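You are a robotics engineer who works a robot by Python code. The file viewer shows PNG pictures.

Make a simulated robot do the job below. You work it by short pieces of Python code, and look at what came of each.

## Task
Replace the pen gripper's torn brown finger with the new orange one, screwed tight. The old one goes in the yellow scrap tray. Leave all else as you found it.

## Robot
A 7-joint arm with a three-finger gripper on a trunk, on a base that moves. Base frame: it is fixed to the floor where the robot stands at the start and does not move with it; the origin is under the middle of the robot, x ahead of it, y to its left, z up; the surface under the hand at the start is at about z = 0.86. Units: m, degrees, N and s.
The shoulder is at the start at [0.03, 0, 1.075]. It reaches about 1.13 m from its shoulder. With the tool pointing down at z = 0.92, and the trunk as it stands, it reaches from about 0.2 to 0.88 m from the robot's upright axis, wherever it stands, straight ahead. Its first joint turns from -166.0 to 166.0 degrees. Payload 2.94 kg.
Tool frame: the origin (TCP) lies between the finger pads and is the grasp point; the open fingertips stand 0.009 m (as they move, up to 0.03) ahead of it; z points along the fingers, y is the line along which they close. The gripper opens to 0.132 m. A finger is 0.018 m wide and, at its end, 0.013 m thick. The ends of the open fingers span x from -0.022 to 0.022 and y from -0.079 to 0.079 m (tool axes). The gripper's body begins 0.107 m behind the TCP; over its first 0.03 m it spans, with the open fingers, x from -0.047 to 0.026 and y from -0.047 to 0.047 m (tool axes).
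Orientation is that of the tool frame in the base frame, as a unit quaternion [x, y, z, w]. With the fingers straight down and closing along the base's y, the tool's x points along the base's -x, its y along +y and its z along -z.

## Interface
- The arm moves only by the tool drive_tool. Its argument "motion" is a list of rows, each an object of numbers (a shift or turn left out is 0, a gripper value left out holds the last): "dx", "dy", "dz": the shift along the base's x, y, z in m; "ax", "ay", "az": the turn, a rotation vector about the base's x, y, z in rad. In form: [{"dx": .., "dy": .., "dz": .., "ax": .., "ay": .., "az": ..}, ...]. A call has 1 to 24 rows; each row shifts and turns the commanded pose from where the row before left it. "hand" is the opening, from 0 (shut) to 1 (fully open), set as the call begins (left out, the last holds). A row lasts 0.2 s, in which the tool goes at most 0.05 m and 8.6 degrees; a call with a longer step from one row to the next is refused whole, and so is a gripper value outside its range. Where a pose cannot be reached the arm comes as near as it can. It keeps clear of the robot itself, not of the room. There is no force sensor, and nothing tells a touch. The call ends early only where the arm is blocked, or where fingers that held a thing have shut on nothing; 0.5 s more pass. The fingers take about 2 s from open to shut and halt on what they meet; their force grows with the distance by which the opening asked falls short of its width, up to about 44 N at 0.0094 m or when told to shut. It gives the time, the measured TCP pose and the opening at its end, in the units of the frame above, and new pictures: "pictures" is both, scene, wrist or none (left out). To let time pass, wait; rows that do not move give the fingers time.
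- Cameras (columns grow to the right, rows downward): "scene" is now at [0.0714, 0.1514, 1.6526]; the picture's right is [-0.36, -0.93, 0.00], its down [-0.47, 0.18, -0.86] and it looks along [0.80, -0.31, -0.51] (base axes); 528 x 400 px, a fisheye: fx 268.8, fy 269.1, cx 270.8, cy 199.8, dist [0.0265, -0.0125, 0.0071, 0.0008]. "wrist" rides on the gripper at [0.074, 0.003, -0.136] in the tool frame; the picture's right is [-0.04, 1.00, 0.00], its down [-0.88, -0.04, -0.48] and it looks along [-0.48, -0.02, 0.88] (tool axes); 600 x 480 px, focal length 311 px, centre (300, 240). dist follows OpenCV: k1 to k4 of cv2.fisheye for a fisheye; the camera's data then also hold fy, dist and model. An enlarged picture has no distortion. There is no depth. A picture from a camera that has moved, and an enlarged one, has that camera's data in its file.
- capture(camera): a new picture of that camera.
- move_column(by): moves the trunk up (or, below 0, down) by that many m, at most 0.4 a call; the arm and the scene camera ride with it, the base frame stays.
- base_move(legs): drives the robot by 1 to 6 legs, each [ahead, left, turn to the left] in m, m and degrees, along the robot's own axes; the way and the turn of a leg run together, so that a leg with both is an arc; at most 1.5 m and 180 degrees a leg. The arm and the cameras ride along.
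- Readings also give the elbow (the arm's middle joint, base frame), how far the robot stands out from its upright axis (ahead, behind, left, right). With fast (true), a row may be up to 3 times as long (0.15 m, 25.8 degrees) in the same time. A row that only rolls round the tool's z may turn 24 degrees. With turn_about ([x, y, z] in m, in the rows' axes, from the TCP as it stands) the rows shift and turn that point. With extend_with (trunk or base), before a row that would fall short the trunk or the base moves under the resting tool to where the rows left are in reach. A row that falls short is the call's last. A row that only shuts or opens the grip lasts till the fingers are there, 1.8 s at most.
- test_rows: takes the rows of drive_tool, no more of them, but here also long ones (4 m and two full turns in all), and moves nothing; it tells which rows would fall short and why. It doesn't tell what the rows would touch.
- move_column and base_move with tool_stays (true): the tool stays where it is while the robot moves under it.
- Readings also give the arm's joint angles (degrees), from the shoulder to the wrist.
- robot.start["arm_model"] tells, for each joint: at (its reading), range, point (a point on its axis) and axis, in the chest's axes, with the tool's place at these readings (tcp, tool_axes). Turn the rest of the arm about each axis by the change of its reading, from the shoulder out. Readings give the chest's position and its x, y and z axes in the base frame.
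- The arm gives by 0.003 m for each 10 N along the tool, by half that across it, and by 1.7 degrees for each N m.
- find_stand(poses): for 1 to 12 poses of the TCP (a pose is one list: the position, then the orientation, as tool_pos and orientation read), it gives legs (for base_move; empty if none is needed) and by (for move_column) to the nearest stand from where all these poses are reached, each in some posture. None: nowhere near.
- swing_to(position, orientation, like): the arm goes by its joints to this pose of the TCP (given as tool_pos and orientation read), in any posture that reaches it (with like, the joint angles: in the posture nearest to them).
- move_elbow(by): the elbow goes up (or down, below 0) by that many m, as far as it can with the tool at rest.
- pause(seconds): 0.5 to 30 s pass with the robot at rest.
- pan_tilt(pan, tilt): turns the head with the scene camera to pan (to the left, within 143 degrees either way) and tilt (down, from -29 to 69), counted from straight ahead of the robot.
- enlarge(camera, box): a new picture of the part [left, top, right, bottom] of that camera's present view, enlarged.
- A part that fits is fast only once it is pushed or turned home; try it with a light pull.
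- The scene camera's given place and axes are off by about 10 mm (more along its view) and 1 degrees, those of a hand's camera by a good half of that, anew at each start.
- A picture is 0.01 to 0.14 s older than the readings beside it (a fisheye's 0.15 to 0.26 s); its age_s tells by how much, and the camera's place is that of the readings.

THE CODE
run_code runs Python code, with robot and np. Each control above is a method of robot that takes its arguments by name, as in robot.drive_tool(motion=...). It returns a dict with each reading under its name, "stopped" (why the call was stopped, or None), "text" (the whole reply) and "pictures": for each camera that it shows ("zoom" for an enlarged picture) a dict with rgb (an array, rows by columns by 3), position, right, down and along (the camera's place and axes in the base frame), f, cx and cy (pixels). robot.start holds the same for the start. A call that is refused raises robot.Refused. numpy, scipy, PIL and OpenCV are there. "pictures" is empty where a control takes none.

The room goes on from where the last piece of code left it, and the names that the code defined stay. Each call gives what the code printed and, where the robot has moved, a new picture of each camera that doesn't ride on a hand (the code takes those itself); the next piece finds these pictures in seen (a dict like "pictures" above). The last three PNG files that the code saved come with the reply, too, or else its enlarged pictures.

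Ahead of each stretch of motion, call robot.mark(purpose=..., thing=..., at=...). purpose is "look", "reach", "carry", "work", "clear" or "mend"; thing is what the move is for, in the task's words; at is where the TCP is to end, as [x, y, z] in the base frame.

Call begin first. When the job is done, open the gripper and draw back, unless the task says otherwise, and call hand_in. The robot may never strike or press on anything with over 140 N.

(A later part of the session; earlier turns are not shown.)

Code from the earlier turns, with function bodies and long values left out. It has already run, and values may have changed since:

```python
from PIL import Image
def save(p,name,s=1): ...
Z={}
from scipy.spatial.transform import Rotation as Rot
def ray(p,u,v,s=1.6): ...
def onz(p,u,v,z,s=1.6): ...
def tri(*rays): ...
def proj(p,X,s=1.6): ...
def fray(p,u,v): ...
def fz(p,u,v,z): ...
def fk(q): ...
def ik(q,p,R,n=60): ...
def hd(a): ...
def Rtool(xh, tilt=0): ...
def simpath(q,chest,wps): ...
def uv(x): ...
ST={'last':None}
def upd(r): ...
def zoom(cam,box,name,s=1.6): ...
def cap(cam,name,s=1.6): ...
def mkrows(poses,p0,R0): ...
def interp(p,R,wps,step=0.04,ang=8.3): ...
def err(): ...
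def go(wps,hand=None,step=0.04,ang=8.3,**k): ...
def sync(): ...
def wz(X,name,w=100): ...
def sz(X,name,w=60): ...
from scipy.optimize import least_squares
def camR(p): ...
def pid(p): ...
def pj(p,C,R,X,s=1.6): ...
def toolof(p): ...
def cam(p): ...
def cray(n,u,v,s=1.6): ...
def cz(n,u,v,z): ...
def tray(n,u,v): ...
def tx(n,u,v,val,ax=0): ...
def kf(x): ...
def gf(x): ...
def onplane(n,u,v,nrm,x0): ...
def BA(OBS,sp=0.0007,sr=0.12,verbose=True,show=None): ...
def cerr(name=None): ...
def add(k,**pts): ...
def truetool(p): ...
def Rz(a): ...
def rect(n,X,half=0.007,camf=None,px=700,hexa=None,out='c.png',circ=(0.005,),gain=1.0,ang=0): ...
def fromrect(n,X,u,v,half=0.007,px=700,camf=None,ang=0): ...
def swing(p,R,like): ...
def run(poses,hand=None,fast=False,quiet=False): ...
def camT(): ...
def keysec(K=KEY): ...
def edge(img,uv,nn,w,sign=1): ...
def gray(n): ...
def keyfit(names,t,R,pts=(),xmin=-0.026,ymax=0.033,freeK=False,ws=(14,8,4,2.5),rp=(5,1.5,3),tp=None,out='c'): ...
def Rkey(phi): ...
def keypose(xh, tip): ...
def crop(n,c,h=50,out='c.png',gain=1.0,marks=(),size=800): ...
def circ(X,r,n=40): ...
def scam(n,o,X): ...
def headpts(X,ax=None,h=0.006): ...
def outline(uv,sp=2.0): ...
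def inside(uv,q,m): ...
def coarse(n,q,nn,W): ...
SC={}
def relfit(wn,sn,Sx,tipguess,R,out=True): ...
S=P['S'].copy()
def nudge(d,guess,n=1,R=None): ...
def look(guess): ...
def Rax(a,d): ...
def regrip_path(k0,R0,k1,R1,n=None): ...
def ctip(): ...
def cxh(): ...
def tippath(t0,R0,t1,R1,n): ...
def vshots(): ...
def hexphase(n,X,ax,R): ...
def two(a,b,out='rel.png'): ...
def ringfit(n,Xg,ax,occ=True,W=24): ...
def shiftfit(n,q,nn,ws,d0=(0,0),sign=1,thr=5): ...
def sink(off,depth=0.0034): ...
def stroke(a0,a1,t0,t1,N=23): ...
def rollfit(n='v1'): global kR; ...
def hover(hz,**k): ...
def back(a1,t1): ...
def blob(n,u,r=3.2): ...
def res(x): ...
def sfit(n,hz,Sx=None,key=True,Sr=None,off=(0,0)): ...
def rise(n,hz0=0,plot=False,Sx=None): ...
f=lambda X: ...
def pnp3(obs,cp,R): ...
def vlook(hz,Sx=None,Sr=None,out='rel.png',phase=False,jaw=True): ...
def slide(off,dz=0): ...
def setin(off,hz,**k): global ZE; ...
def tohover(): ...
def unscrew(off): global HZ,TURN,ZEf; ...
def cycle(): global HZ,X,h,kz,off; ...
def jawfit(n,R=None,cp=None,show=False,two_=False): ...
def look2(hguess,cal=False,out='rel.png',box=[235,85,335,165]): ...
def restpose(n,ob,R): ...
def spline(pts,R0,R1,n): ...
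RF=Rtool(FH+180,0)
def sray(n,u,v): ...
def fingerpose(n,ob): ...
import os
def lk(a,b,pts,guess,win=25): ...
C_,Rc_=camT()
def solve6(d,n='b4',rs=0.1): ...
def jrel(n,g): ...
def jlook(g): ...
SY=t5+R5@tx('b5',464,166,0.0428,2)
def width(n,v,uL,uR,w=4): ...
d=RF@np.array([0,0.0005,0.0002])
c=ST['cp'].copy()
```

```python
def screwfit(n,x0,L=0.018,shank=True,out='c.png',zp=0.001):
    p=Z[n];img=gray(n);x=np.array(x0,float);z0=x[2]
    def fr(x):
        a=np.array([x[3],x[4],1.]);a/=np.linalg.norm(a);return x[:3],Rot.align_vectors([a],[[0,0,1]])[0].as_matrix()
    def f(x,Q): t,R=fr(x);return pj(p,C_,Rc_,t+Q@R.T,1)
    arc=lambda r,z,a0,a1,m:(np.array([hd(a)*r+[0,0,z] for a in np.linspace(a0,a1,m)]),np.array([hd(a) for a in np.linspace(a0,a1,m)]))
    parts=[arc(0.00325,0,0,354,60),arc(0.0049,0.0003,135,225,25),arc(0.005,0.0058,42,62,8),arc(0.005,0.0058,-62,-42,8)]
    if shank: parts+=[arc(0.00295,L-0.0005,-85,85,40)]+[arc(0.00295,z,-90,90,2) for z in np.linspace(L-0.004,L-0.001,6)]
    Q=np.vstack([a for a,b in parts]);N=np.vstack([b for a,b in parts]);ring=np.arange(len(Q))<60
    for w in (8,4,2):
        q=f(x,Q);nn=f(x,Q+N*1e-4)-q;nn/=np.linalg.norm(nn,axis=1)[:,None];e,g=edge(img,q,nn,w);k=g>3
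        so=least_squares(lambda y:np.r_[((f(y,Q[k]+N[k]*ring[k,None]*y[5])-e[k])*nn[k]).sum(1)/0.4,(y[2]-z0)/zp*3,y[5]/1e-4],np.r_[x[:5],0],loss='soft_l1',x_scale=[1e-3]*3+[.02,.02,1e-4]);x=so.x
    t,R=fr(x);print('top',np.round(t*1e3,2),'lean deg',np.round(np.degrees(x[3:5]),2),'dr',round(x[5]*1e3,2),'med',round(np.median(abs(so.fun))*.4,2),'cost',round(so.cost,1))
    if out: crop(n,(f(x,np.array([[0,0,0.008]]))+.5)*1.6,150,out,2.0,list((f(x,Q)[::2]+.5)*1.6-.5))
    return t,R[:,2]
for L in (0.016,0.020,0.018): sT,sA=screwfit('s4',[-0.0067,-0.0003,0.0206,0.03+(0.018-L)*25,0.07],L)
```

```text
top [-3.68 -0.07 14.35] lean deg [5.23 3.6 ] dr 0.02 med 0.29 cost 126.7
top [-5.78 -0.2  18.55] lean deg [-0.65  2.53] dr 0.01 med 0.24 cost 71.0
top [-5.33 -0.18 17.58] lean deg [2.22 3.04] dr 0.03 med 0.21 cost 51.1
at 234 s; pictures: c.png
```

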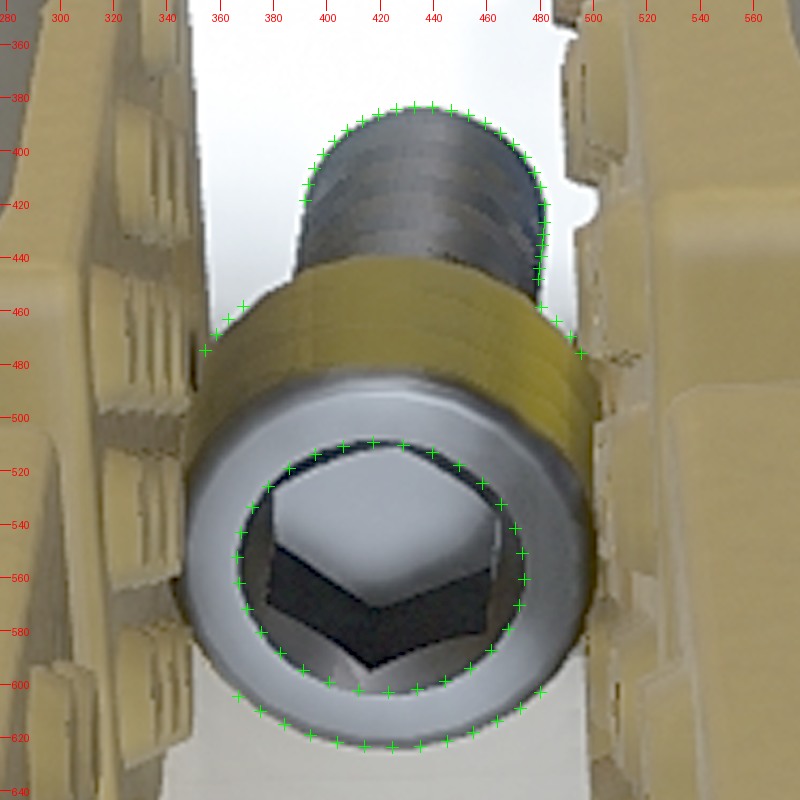

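```python
sT,sA=screwfit('s4',[-0.0067,-0.0003,0.0203,0.03,0.05],zp=0.00005,out=None)
def spose(xh,tip,k=0.8):
    rv=np.cross(sA,[0,0,1.])*k;R=Rtool(xh,0)@Rot.from_rotvec(rv).as_matrix();return np.array(tip)-R@(sT+sA*0.018),R
g,Rg=spose(283,S+[0,0,0.001]);c=ST['cp'].copy()
pts=[c,c+[0.006,0.008,0.045],c*0.62+g*0.38+[0,0,0.075],g+hd(240)*0.055+[0,0,0.034],g+hd(240)*0.012+[0,0,0.012],g]
path=spline(pts,RF,Rg,19)
print(np.round([p for p,R in path],3)); print(max(np.linalg.norm(np.diff([p for p,R in path],axis=0),axis=1)))
run(path);zoom('wrist',[250,175,350,255],'s5');sz(S+[0,0,0.015],'ss',60);sT,sA=screwfit('s5',[*sT,sA[0],sA[1]],zp=0.00005)
```

```text
top [-6.75 -0.27 20.29] lean deg [3.03 3.11] dr 0.09 med 0.28 cost 87.2
[[ 0.501 -0.054  0.946]
 [ 0.504 -0.051  0.964]
 [ 0.508 -0.044  0.982]
 [ 0.516 -0.033  0.999]
 [ 0.528 -0.016  1.012]
 [ 0.544  0.007  1.023]
 [ 0.564  0.034  1.031]
 [ 0.586  0.063  1.037]
 [ 0.608  0.093  1.044]
 [ 0.631  0.12   1.051]
 [ 0.652  0.147  1.058]
 [ 0.672  0.171  1.062]
 [ 0.691  0.195  1.064]
 [ 0.707  0.217  1.063]
 [ 0.721  0.238  1.059]
 [ 0.733  0.258  1.052]
 [ 0.743  0.275  1.043]
 [ 0.75   0.287  1.033]
 [ 0.755  0.296  1.022]]
0.03763905958849393
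t 239.4 p [0.7556 0.297  1.0215] err [ 0.36  0.75 -0.53] [0.15 0.02 0.01] gap 0.0094 q [  18.8   -3.1   34.6   89.2    4.1   58.4 -123.8]
top [-6.74 -0.26 20.28] lean deg [3.02 3.  ] dr 0.08 med 0.35 cost 81.1
at 239 s; pictures: scene, s5.png, ss.png, c.png
```

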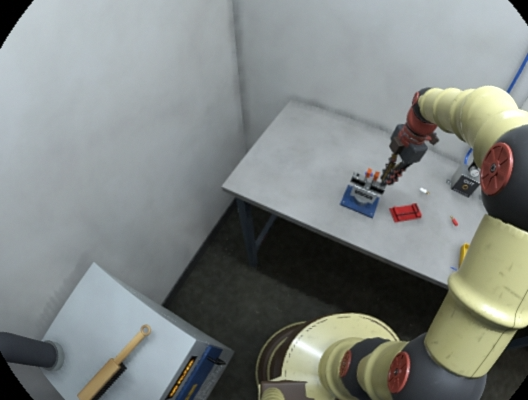

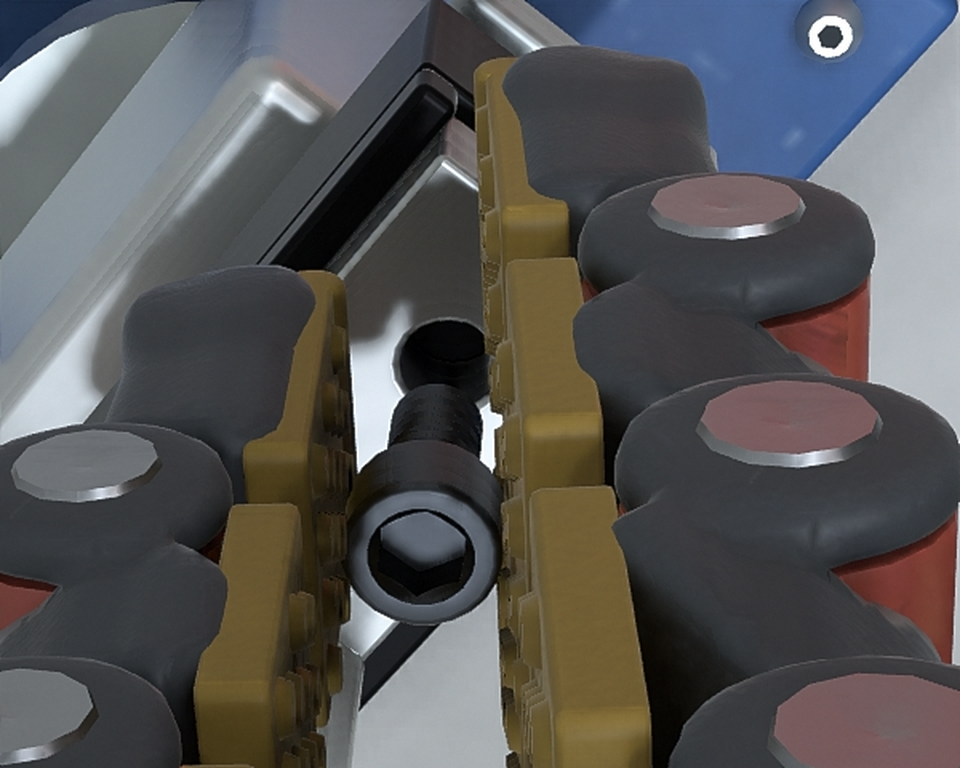

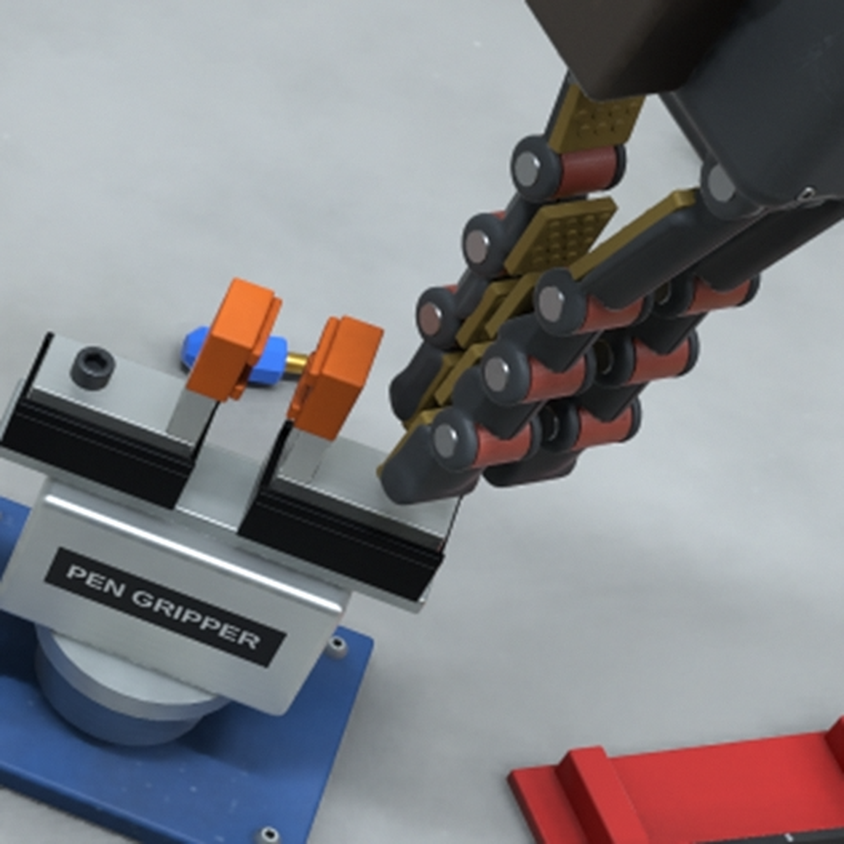

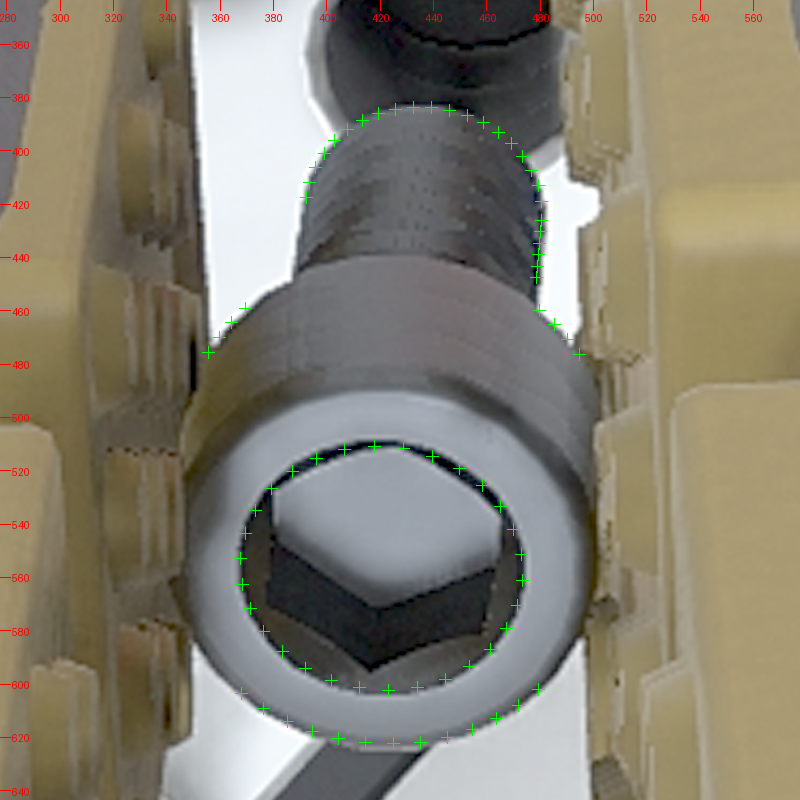

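```python
def holefit(n,u0,h,W=6):
    p=Z[n];R=ST['cR'];ax=R.T@[0,0,1.];tipT=sT+sA*0.018;Ra=Rot.align_vectors([-ax],[[0,0,1]])[0].as_matrix()
    def X_(u): o,d=tray(n,*u);return o+d*((tipT-ax*h-o)@ax)/(d@ax)
    f=lambda X:pj(p,C_,Rc_,X,1);Xg=X_(u0);q,nn=outline(f(Xg+circ(np.zeros(3),0.0037)@Ra.T));Rs=Rot.align_vectors([sA],[[0,0,1]])[0].as_matrix()
    ku=f(sT+np.vstack([circ(np.array([0,0,z]),0.003) for z in (0.005,0.0175)])@Rs.T);k=~inside(ku,q,3)&(q[:,0]*1.6<480)
    x,e,m=shiftfit(n,q[k],nn[k],(W,3,2));u=(f(Xg)+x[:2]+.5)*1.6-.5
    off=R@(tipT-X_(u));print('hole px',np.round(u,1),'dr',round(x[2],2),'tip-hole',np.round(off*1e3,2),'tool',np.round(R.T@off*1e3,2),'m',round(m,2))
    crop(n,(435,440),130,'c.png',2.0,[(q+x[:2]+.5)*1.6-.5]);return off
off=holefit('s5',(446,366),0.007,3)
c=ST['cp'].copy();l=-off*[1,1,0]
run([(c+l*0.7-[0,0,0.002],Rg),(c+l-[0,0,0.0045],Rg),(c+l-[0,0,0.006],Rg)])
zoom('wrist',[250,175,350,255],'s5');off=holefit('s5',(437,414),0.001,8);cerr('s5')
```

```text
hole px [446.7 368.5] dr -0.04 tip-hole [0.25 0.41 7.  ] tool [-0.64 -0.64 -6.96] m 0.26
t 240.4 p [0.7538 0.2962 1.0169] err [-1.19  0.36  0.87] [0.15 0.02 0.01] gap 0.0094 q [  19.    -3.7   36.3   88.4    4.2   58.1 -124. ]
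hole px [432.9 414.2] dr 0.09 tip-hole [-0.31 -0.15  1.  ] tool [ 0.03  0.29 -1.02] m 0.23
cam-derived err [-0.13 -0.36 -0.02] [-0.01  0.04  0.05]
at 240 s; pictures: scene, s5.png, c.png
```

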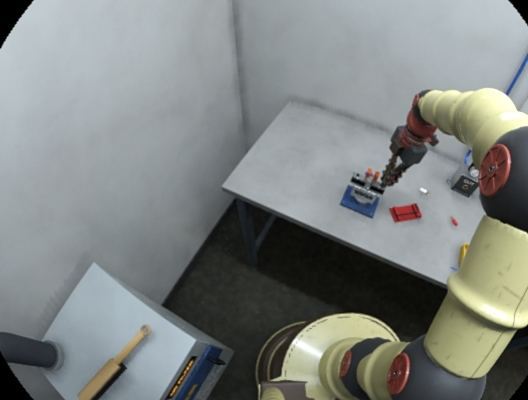

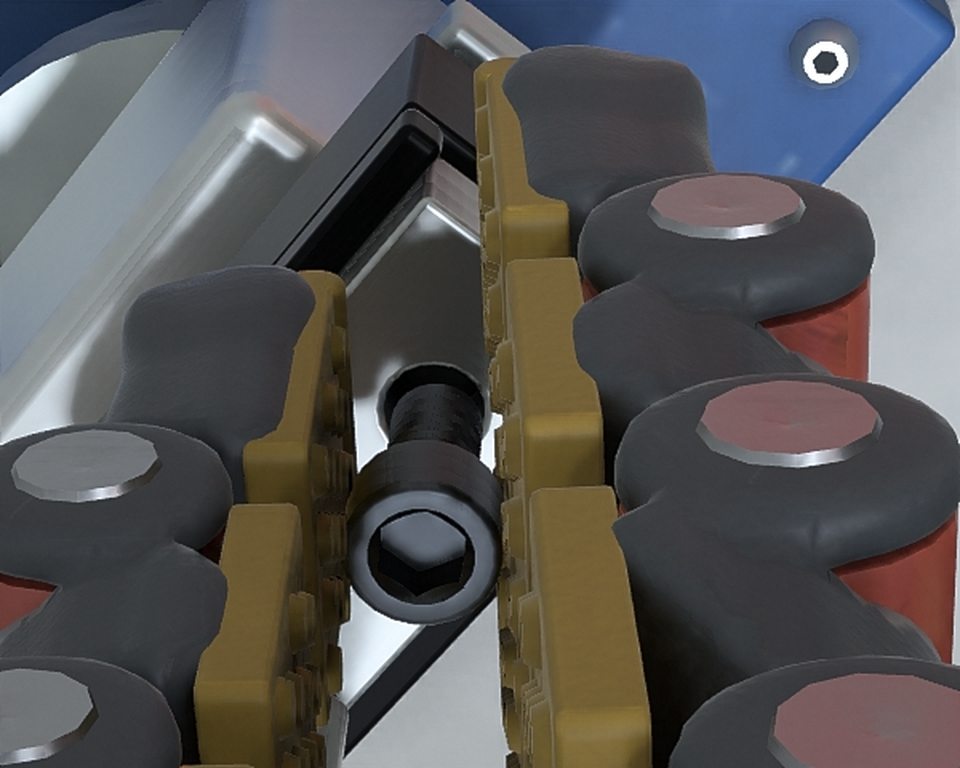

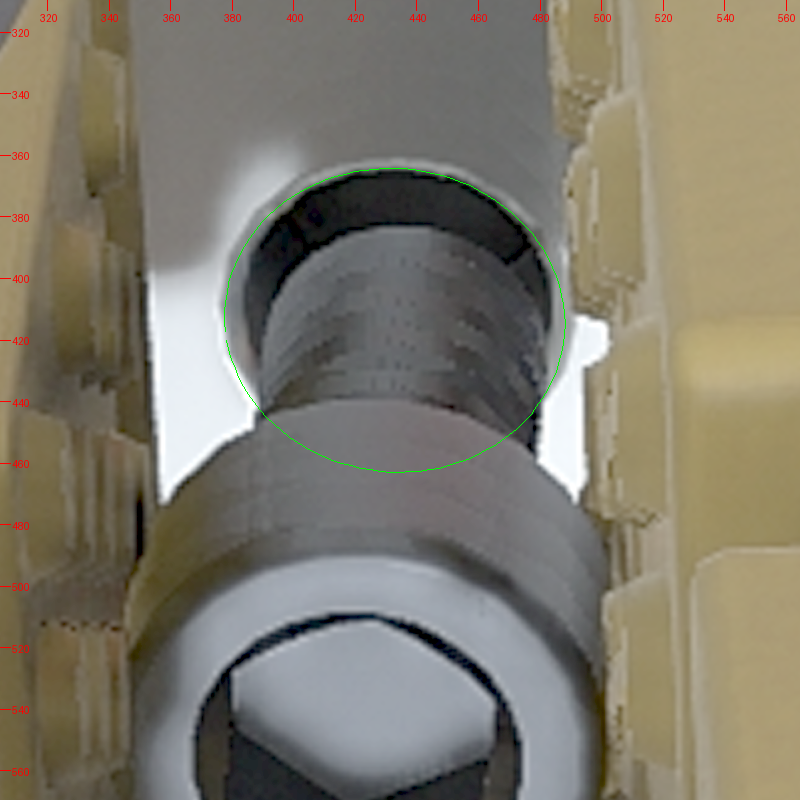

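```python
Z['s5a']=Z['s5']
c=ST['cp'].copy();l=-off*[1,1,0]*0.8
run([(c+l-[0,0,0.0012],Rg),(c+l-[0,0,0.0035],Rg),(c+l-[0,0,0.006],Rg)])
zoom('wrist',[250,175,350,255],'s5');sT,sA=screwfit('s5',[*sT,sA[0],sA[1]],zp=0.00005,shank=False,out=None) and (sT,sA);off=holefit('s5',(433,455),-0.005,8);cerr('s5')
```

```text
t 241.3 p [0.7551 0.2945 1.0094] err [-0.14 -1.46 -0.63] [0.15 0.02 0.01] gap 0.0094 q [  19.    -3.4   36.6   88.5    4.2   57.4 -124. ]
top [-6.7  -0.26 20.28] lean deg [0.69 2.32] dr 0.05 med 0.15 cost 16.0
hole px [424.9 484.2] dr -0.0 tip-hole [-0.18 -2.22 -5.  ] tool [2.34 0.89 4.87] m 0.02
cam-derived err [ 0.05 -0.65  0.15] [0.18 0.09 0.16]
at 241 s; pictures: scene, s5.png, c.png
```

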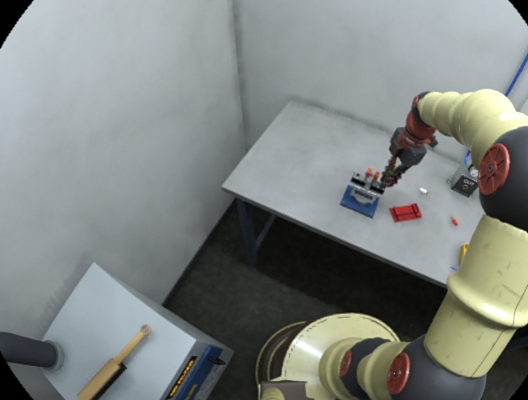

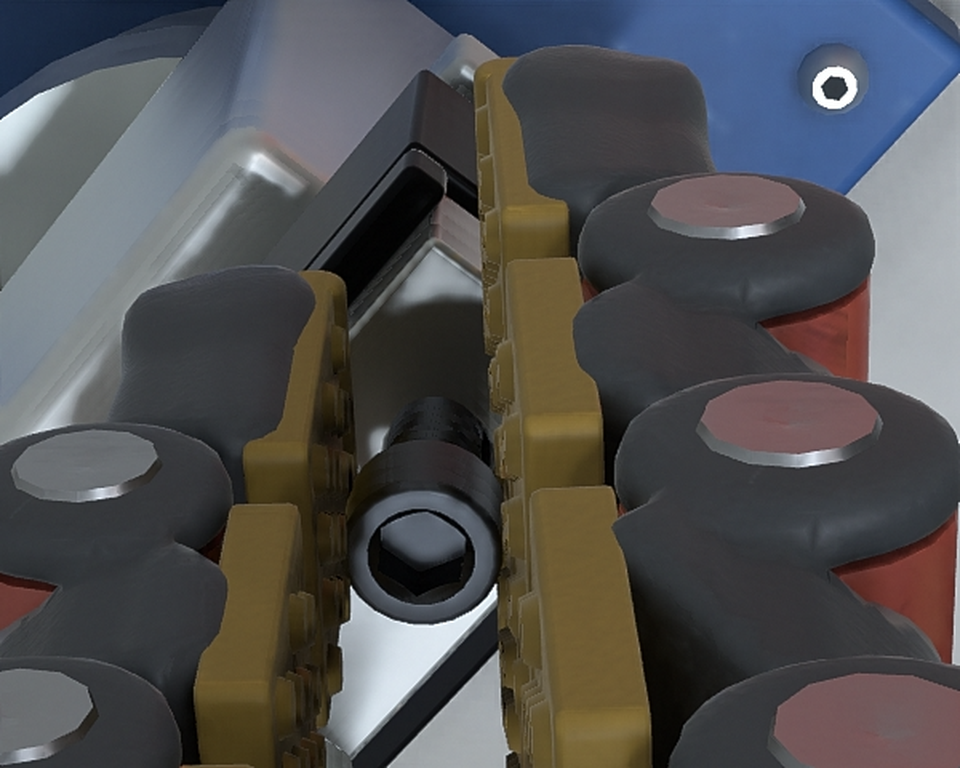

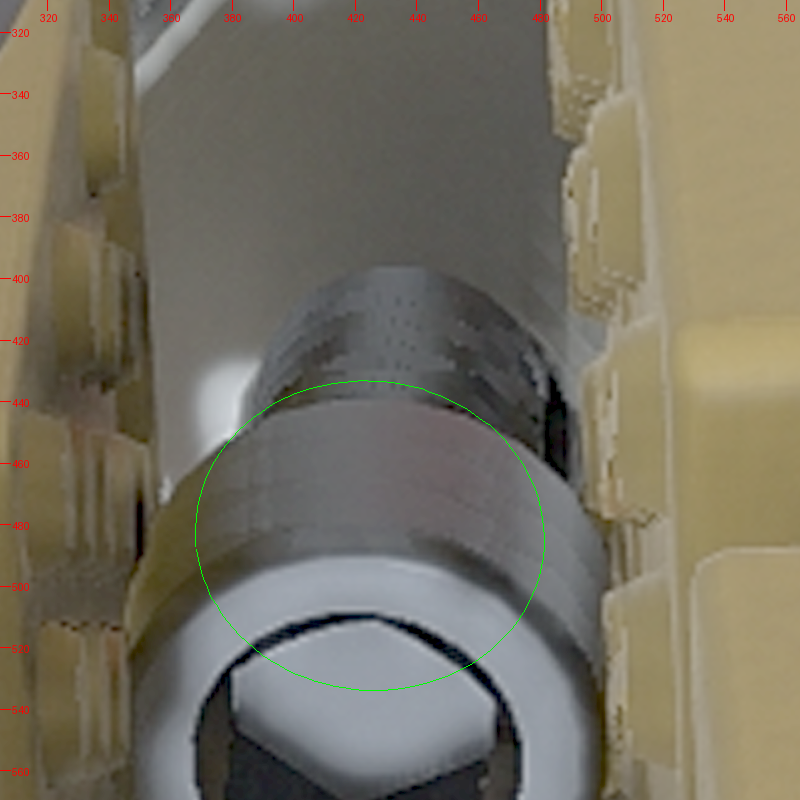

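```python
Z['s5b']=Z['s5'];sz(S+[0,0,0.015],'ssb',60);os.remove('ssb.png')
c=ST['cp'].copy()
run([(c-[0,0,0.0018],Rg),(c-[0,0,0.0034],Rg),(c-[0,0,0.0046],Rg),(c-[0,0,0.0046],Rg)])
zoom('wrist',[250,175,350,255],'s5');screwfit('s5',[*sT,sA[0],sA[1]],zp=0.00005,shank=False,out=None);cerr('s5');sz(S+[0,0,0.015],'ss',60)
print(lk('s5b','s5',[(425,165,25,25),(436,245,20,20),(835,88,25,25)],[(0,22),(0,22),(0,14)]))
```

```text
t 242.1 p [0.7552 0.2969 1.0054] err [-0.04  0.94 -0.03] [0.06 0.09 0.17] gap 0.0094 q [  18.8   -3.1   36.8   88.5    4.2   57.  -123.9]
top [-6.7  -0.25 20.28] lean deg [0.67 2.25] dr 0.05 med 0.12 cost 14.1
cam-derived err [0.88 1.03 0.64] [0.16 0.12 0.09]
[[ 2.6693 15.5856]
 [ 1.6886 18.6613]
 [ 6.4133  9.2113]]
at 242 s; pictures: scene, s5.png, ss.png
```

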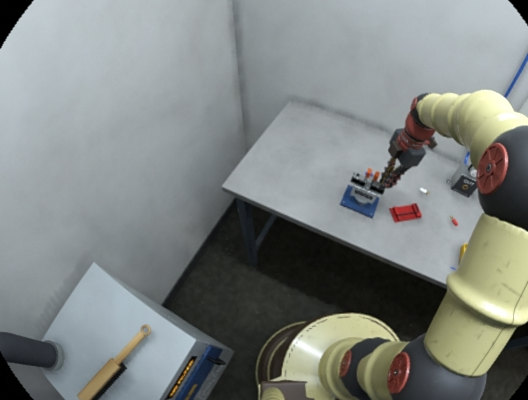

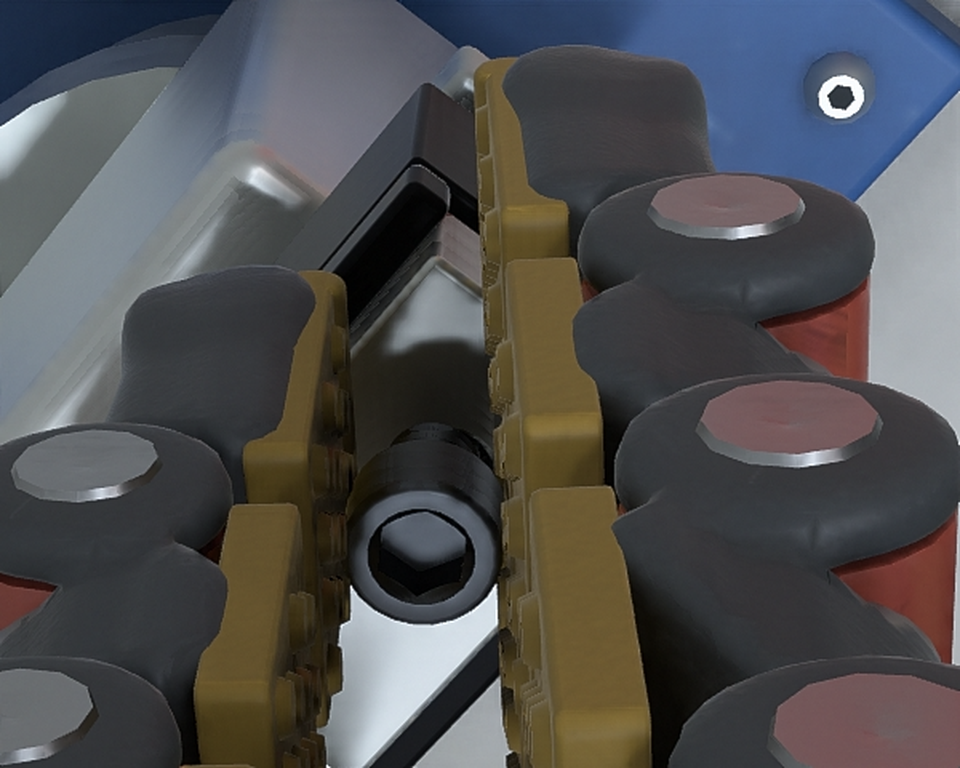

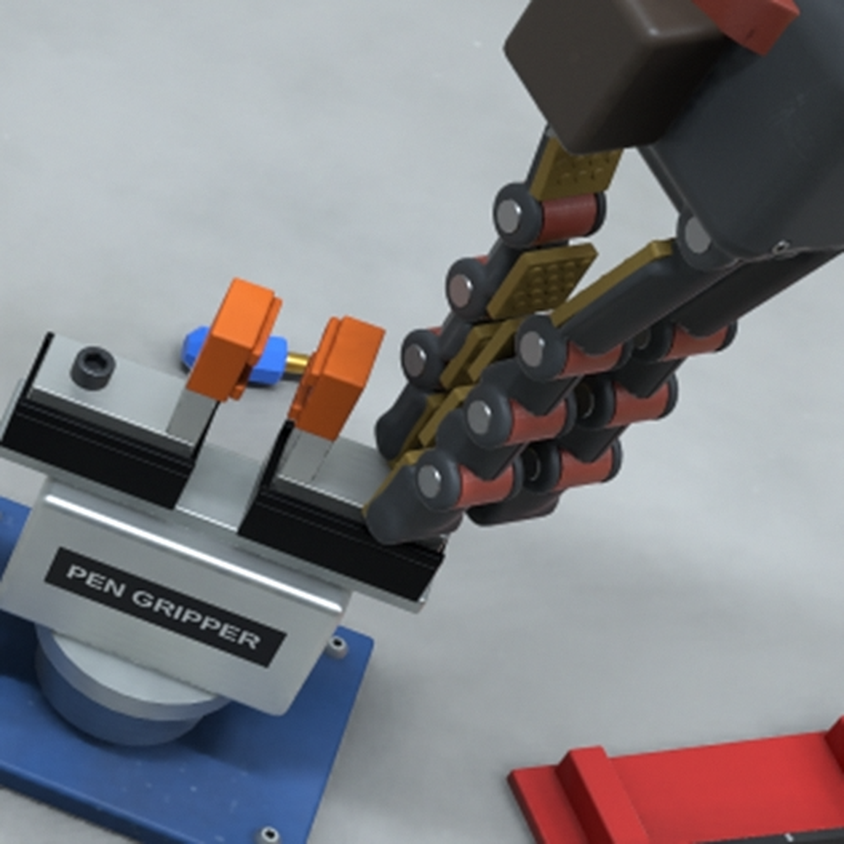

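```python
ims=[]
for n in ('s3','s5b','s5'):
    crop(n,(435,470),90,'a.png',2.6,size=600);ims.append(np.array(Image.open('a.png')))
os.remove('a.png');Image.fromarray(np.hstack(ims)).save('rel.png')
d=lk('ssb','ss',[(435,468,16,16),(485,402,16,16),(537,335,16,16),(420,342,16,16),(92,368,28,28),(345,335,25,25)],[(-5,12)]*4+[(0,0)]*2);print(d)
f=lambda X:pj(Z['ss'],SC['C'],SC['R'],X);print([f(S+[0,0,0.03]+e*1e-3)-f(S+[0,0,0.03]) for e in np.eye(3)])
```

```text
[[ -9.5122  13.2123]
 [-10.0962  13.5261]
 [-10.76    14.2517]
 [ -9.1239  13.3828]
 [  0.0391   0.1669]
 [  0.0113   1.5883]]
[array([-1.0712, -3.3092]), array([-4.234 ,  0.0172]), array([ 1.5708, -2.6566])]
at 242 s; pictures: rel.png
```

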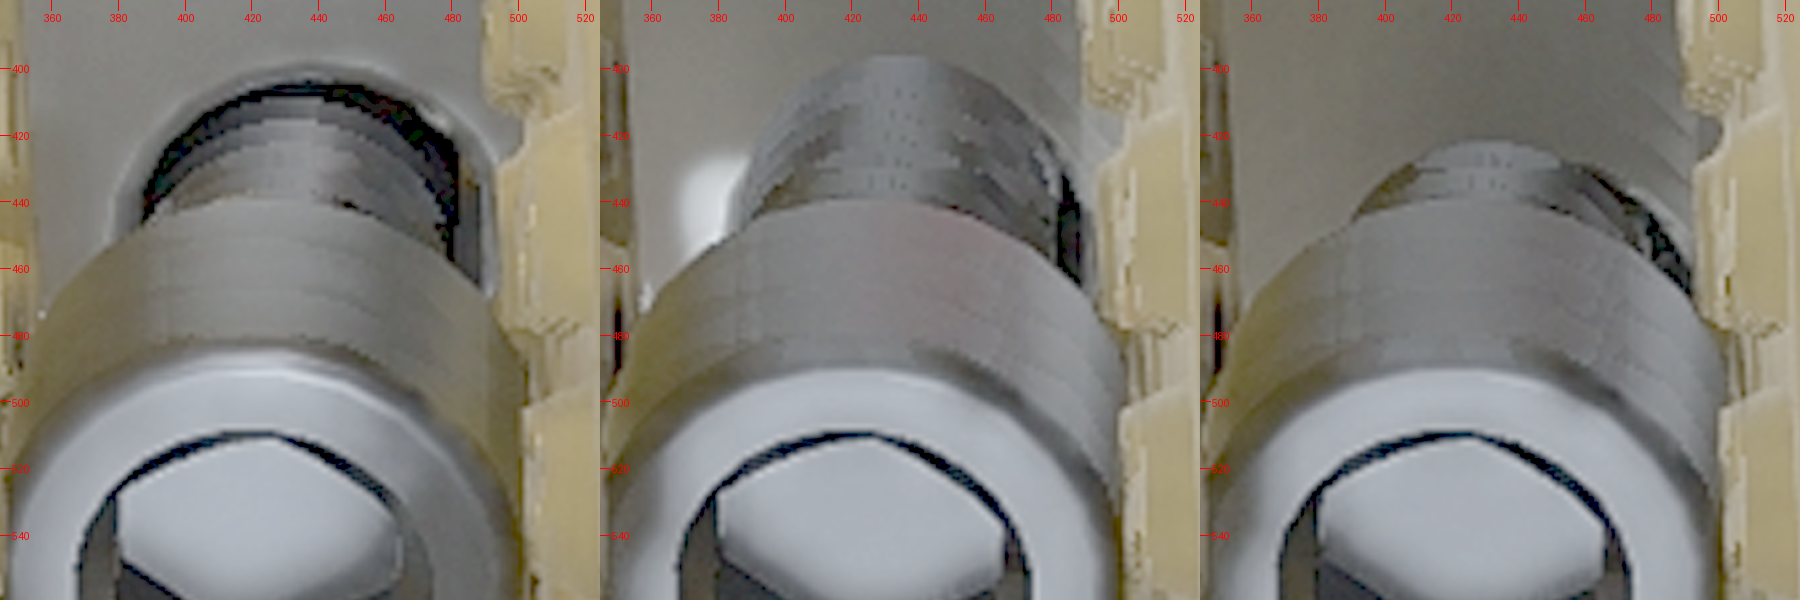

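```python
def track(tag):
    Z['s5p']=Z['s5'];Z['ssp']=Z['ss']
    zoom('wrist',[250,175,350,255],'s5');screwfit('s5',[*sT,sA[0],sA[1]],zp=0.00005,shank=False,out=None);cerr('s5');sz(S+[0,0,0.015],'ss',60);Z['s5'+tag]=Z['s5'];Z['ss'+tag]=Z['ss']
Z['s5c']=Z['s5'];Z['ssc']=Z['ss']
c=ST['cp'].copy()
run([(c-[0,0,0.001],Rg),(c-[0,0,0.0016],Rg),(c-[0,0,0.0016],Rg)]);track('d')
print(lk('s5p','s5',[(427,180,25,25),(438,263,20,20),(841,97,25,25)],[(0,5),(0,5),(0,3)]))
print(lk('ssp','ss',[(428,481,16,16),(477,415,16,16),(530,349,16,16),(412,355,16,16),(92,368,28,28),(345,335,25,25)],[(-1,2)]*4+[(0,0)]*2))
```

```text
t 242.8 p [0.7552 0.2969 1.0053] err [-0.04  0.94  1.47] [0.15 0.02 0.08] gap 0.0094 q [  18.8   -3.1   36.8   88.5    4.2   56.9 -124. ]
top [-6.7  -0.26 20.28] lean deg [0.64 2.25] dr 0.05 med 0.14 cost 15.6
cam-derived err [0.77 1.06 2.19] [0.14 0.07 0.11]
[[0.1928 0.1116]
 [0.052  0.0391]
 [0.6722 1.0735]]
[[-3.3003  0.105 ]
 [-3.831   0.0801]
 [-3.9279  0.2185]
 [-3.4703  0.5789]
 [-0.456  -0.8256]
 [-1.5943  0.0039]]
at 243 s; pictures: scene, s5.png, ss.png
```

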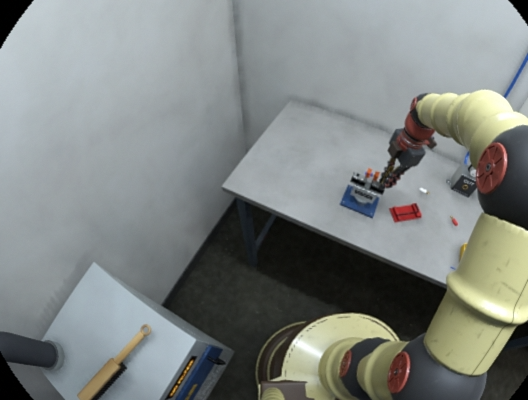

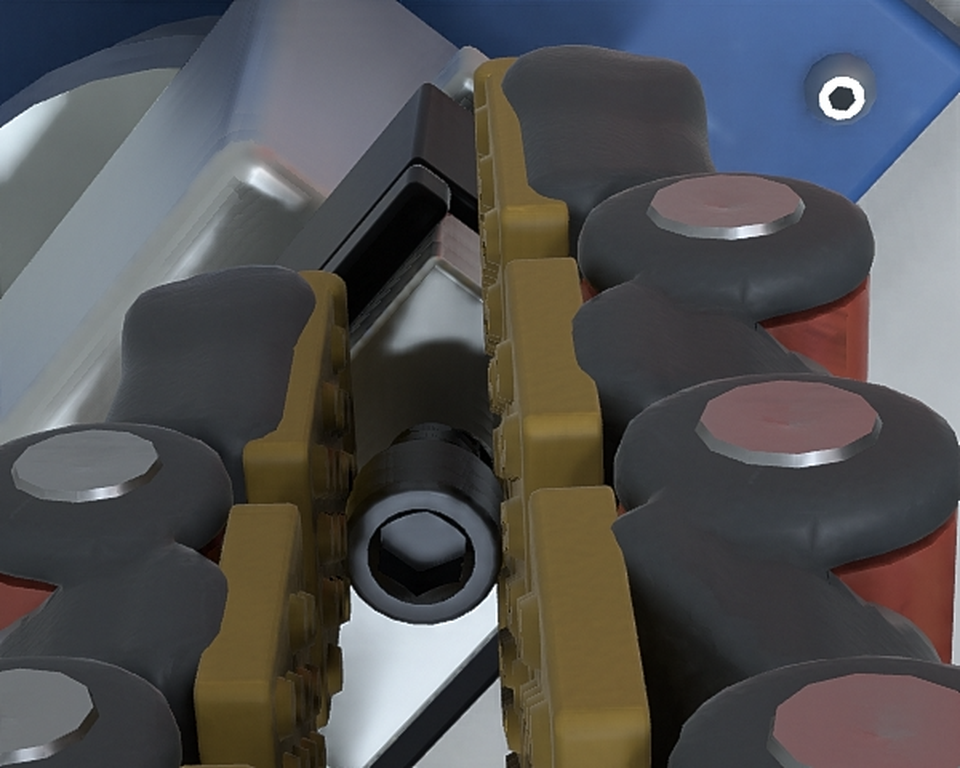

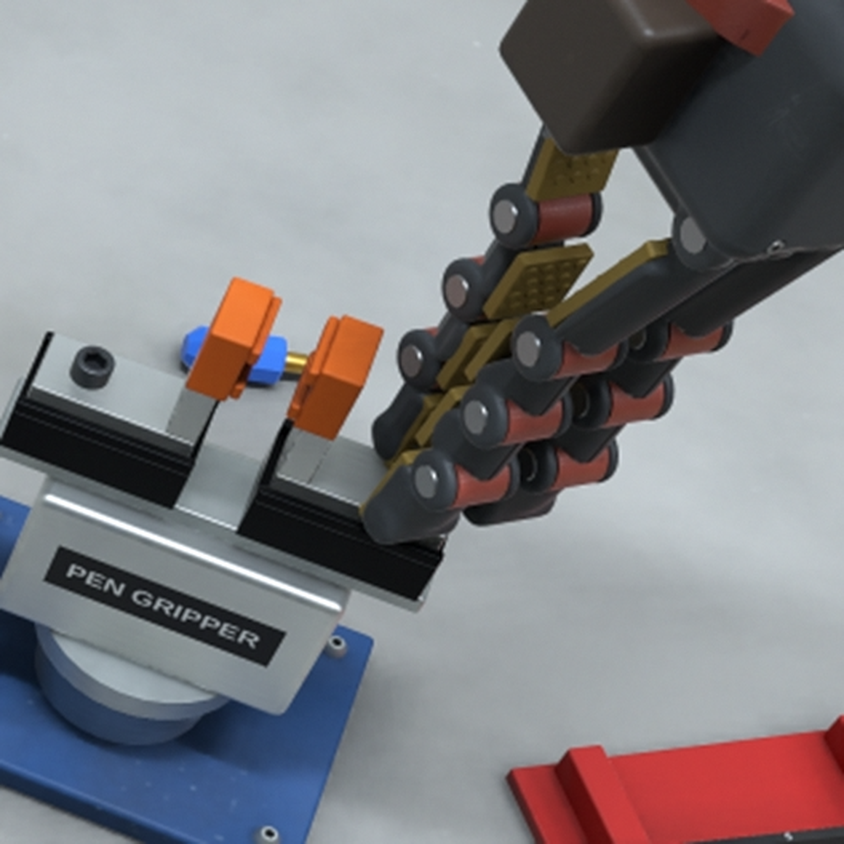

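```python
tip0=ST['cp']+ST['cR']@(sT+sA*0.018);R0=ST['cR'].copy()
path=[]
for u in (0.1,0.25,0.41,0.57,0.73,0.88,1,1):
    R=Rz(-50*u)@R0;path.append((tip0+np.array([0.0002,0.0004,0])*u-R@(sT+sA*0.018),R))
robot.mark(purpose='work',thing='screw of the new finger, started by hand',at=list(map(float,path[-1][0])))
run(path);track('e');crop('s5',(435,480),150,'c.png',2.2)
```

```text
t 244.6 p [0.7483 0.2972 1.0063] err [-1.19 -1.26  2.47] [-0.14  0.26  0.13] gap 0.0094 q [ 17.8  -5.1  36.9  91.2   1.6  53.9 -71.6]
top [-6.69 -0.26 20.28] lean deg [0.49 2.13] dr 0.06 med 0.14 cost 18.5
cam-derived err [ 0.65 -0.55  1.91] [-0.2   0.3   0.26]
at 245 s; pictures: scene, s5.png, ss.png, c.png
```

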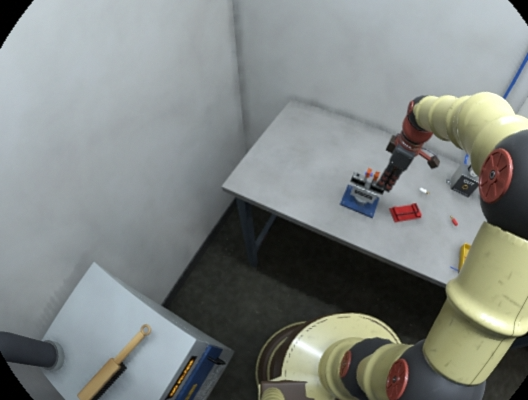

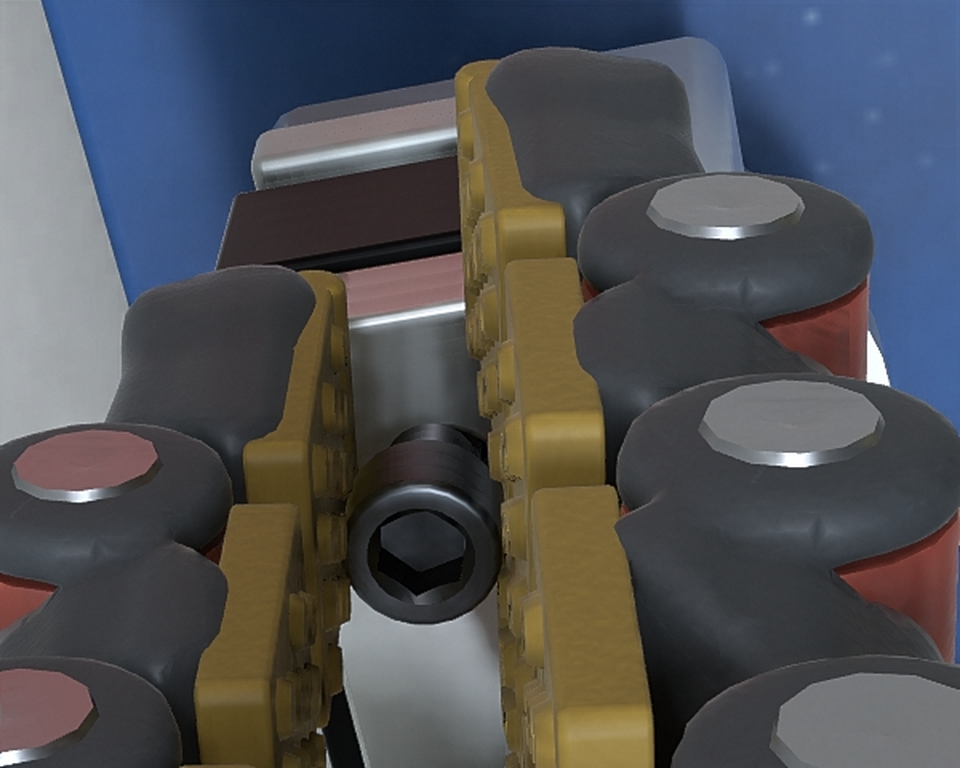

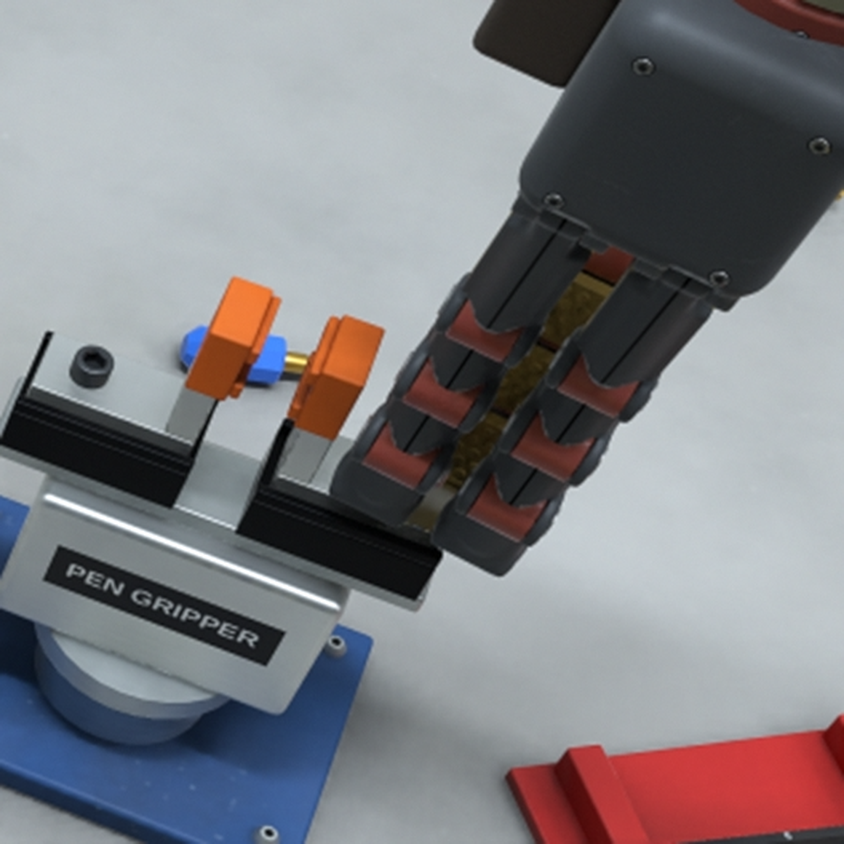

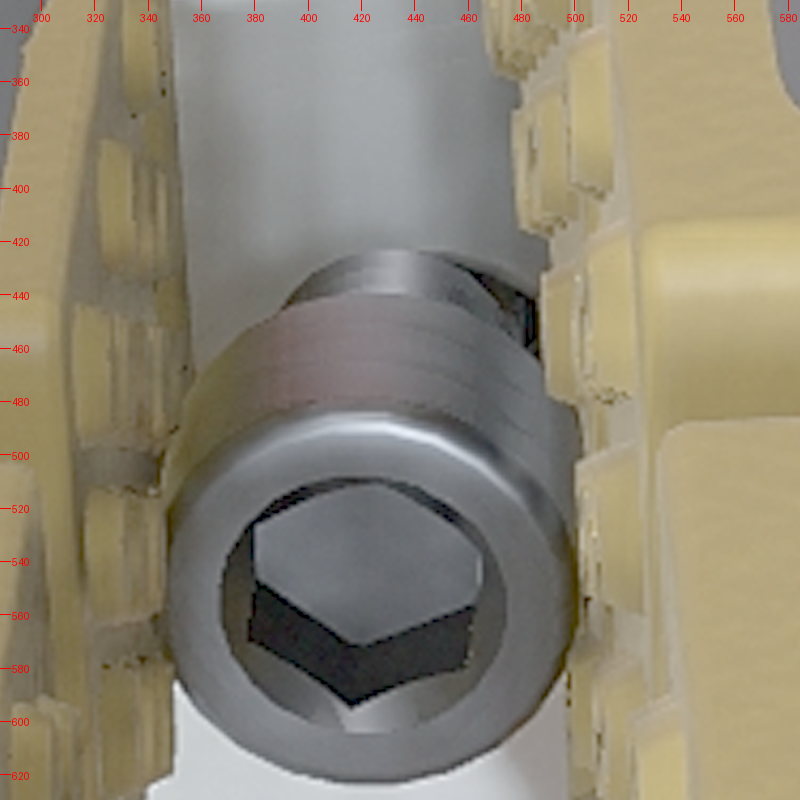

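```python
c=ST['cp'].copy();R=ST['cR'].copy()
run([(c+[0,0,0.002],R),(c+[0,0,0.0042],R),(c+[0,0,0.0042],R)]);track('f');crop('s5',(435,480),150,'c.png',2.2)
print(lk('s5p','s5',[(240,200,25,25),(410,315,25,20),(700,50,25,25)],[(0,-6),(0,-6),(0,-3)]))
```

```text
t 245.5 p [0.7485 0.2984 1.0071] err [-0.99 -0.06 -0.93] [-0.09  0.16  0.23] gap 0.0094 q [ 17.7  -5.3  36.8  91.3   1.8  54.1 -71.7]
top [-6.69 -0.26 20.28] lean deg [0.73 2.5 ] dr 0.07 med 0.14 cost 19.9
cam-derived err [ 0.54 -0.61 -0.97] [-0.1   0.16  0.29]
[[-10.3129 -25.0481]
 [ -7.1693 -18.6256]
 [ -9.3048 -20.649 ]]
at 245 s; pictures: scene, s5.png, ss.png, c.png
```

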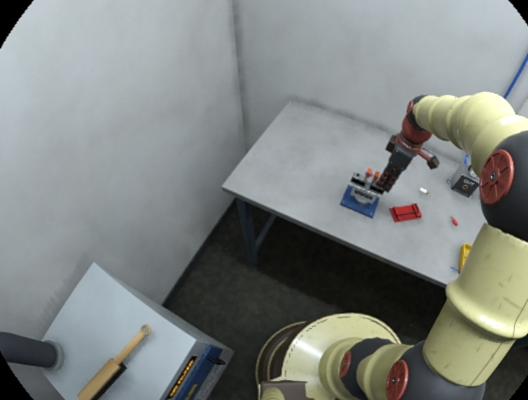

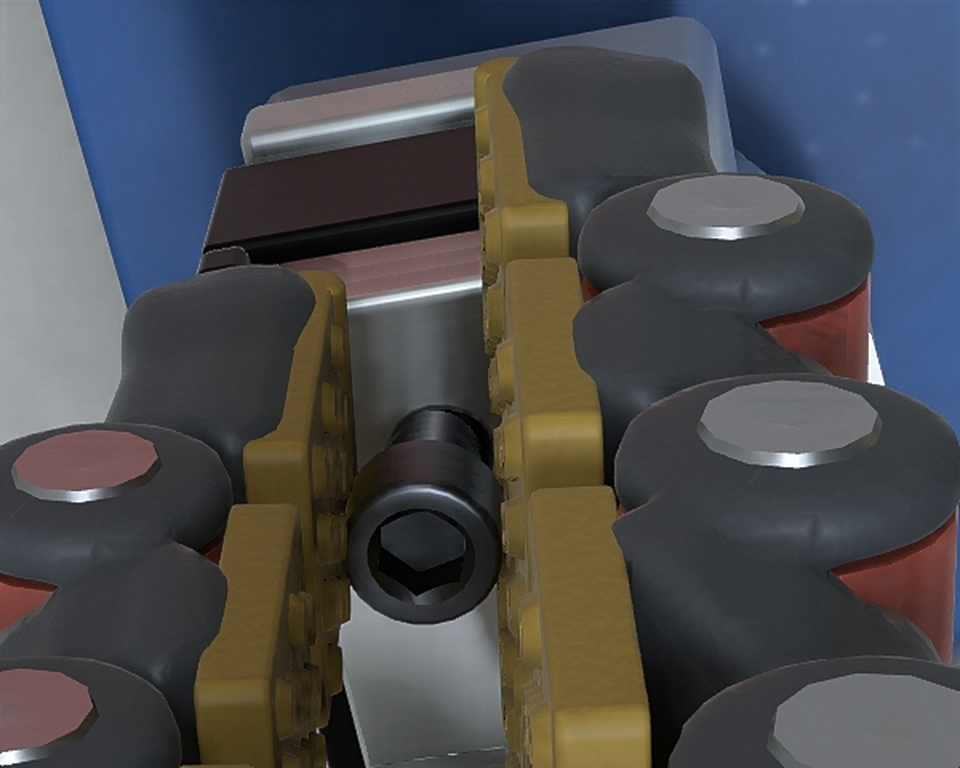

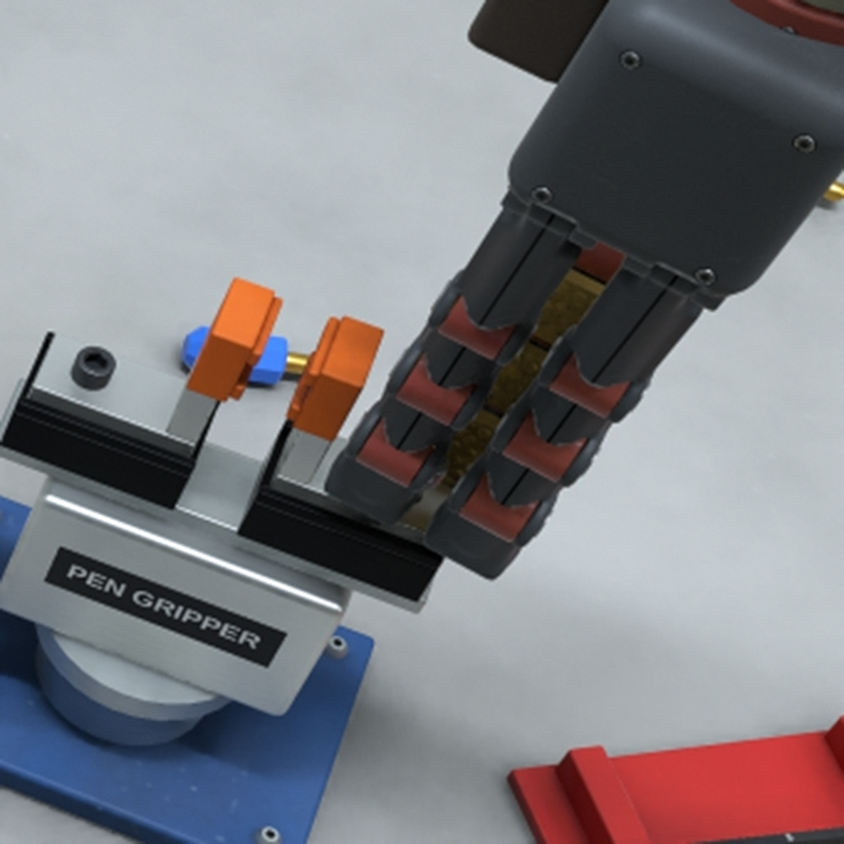

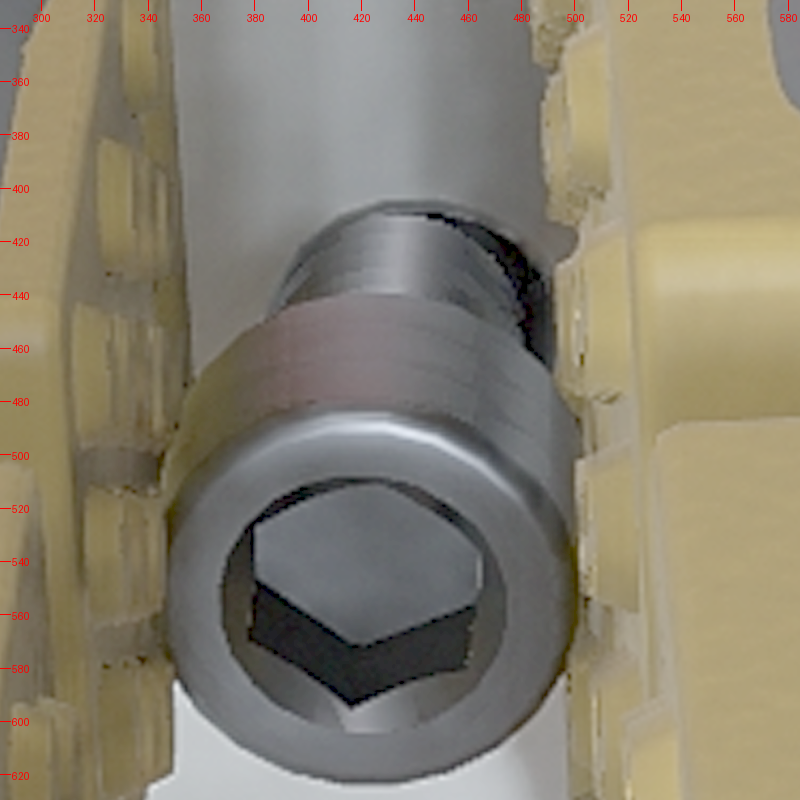

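```python
c=ST['cp'].copy();R=ST['cR'].copy()
robot.mark(purpose='mend',thing='screw, taken higher to start its thread',at=list(map(float,c)))
run([(c,R)],hand=0.014/0.132);track('g');crop('s5',(435,480),150,'c.png',2.2)
```

```text
t 246.3 p [0.749  0.2983 1.0079] err [-0.49 -0.16 -0.13] [-0.04  0.06  0.23] gap 0.0145 q [ 17.8  -5.6  36.8  91.5   1.8  53.9 -71.8]
top [-6.03 -0.3  20.28] lean deg [-18.73  -0.21] dr -0.03 med 0.7 cost 84.5
cam-derived err [0.51 0.74 0.81] [-0.1  -0.02  0.42]
at 246 s; pictures: scene, s5.png, ss.png, c.png
```

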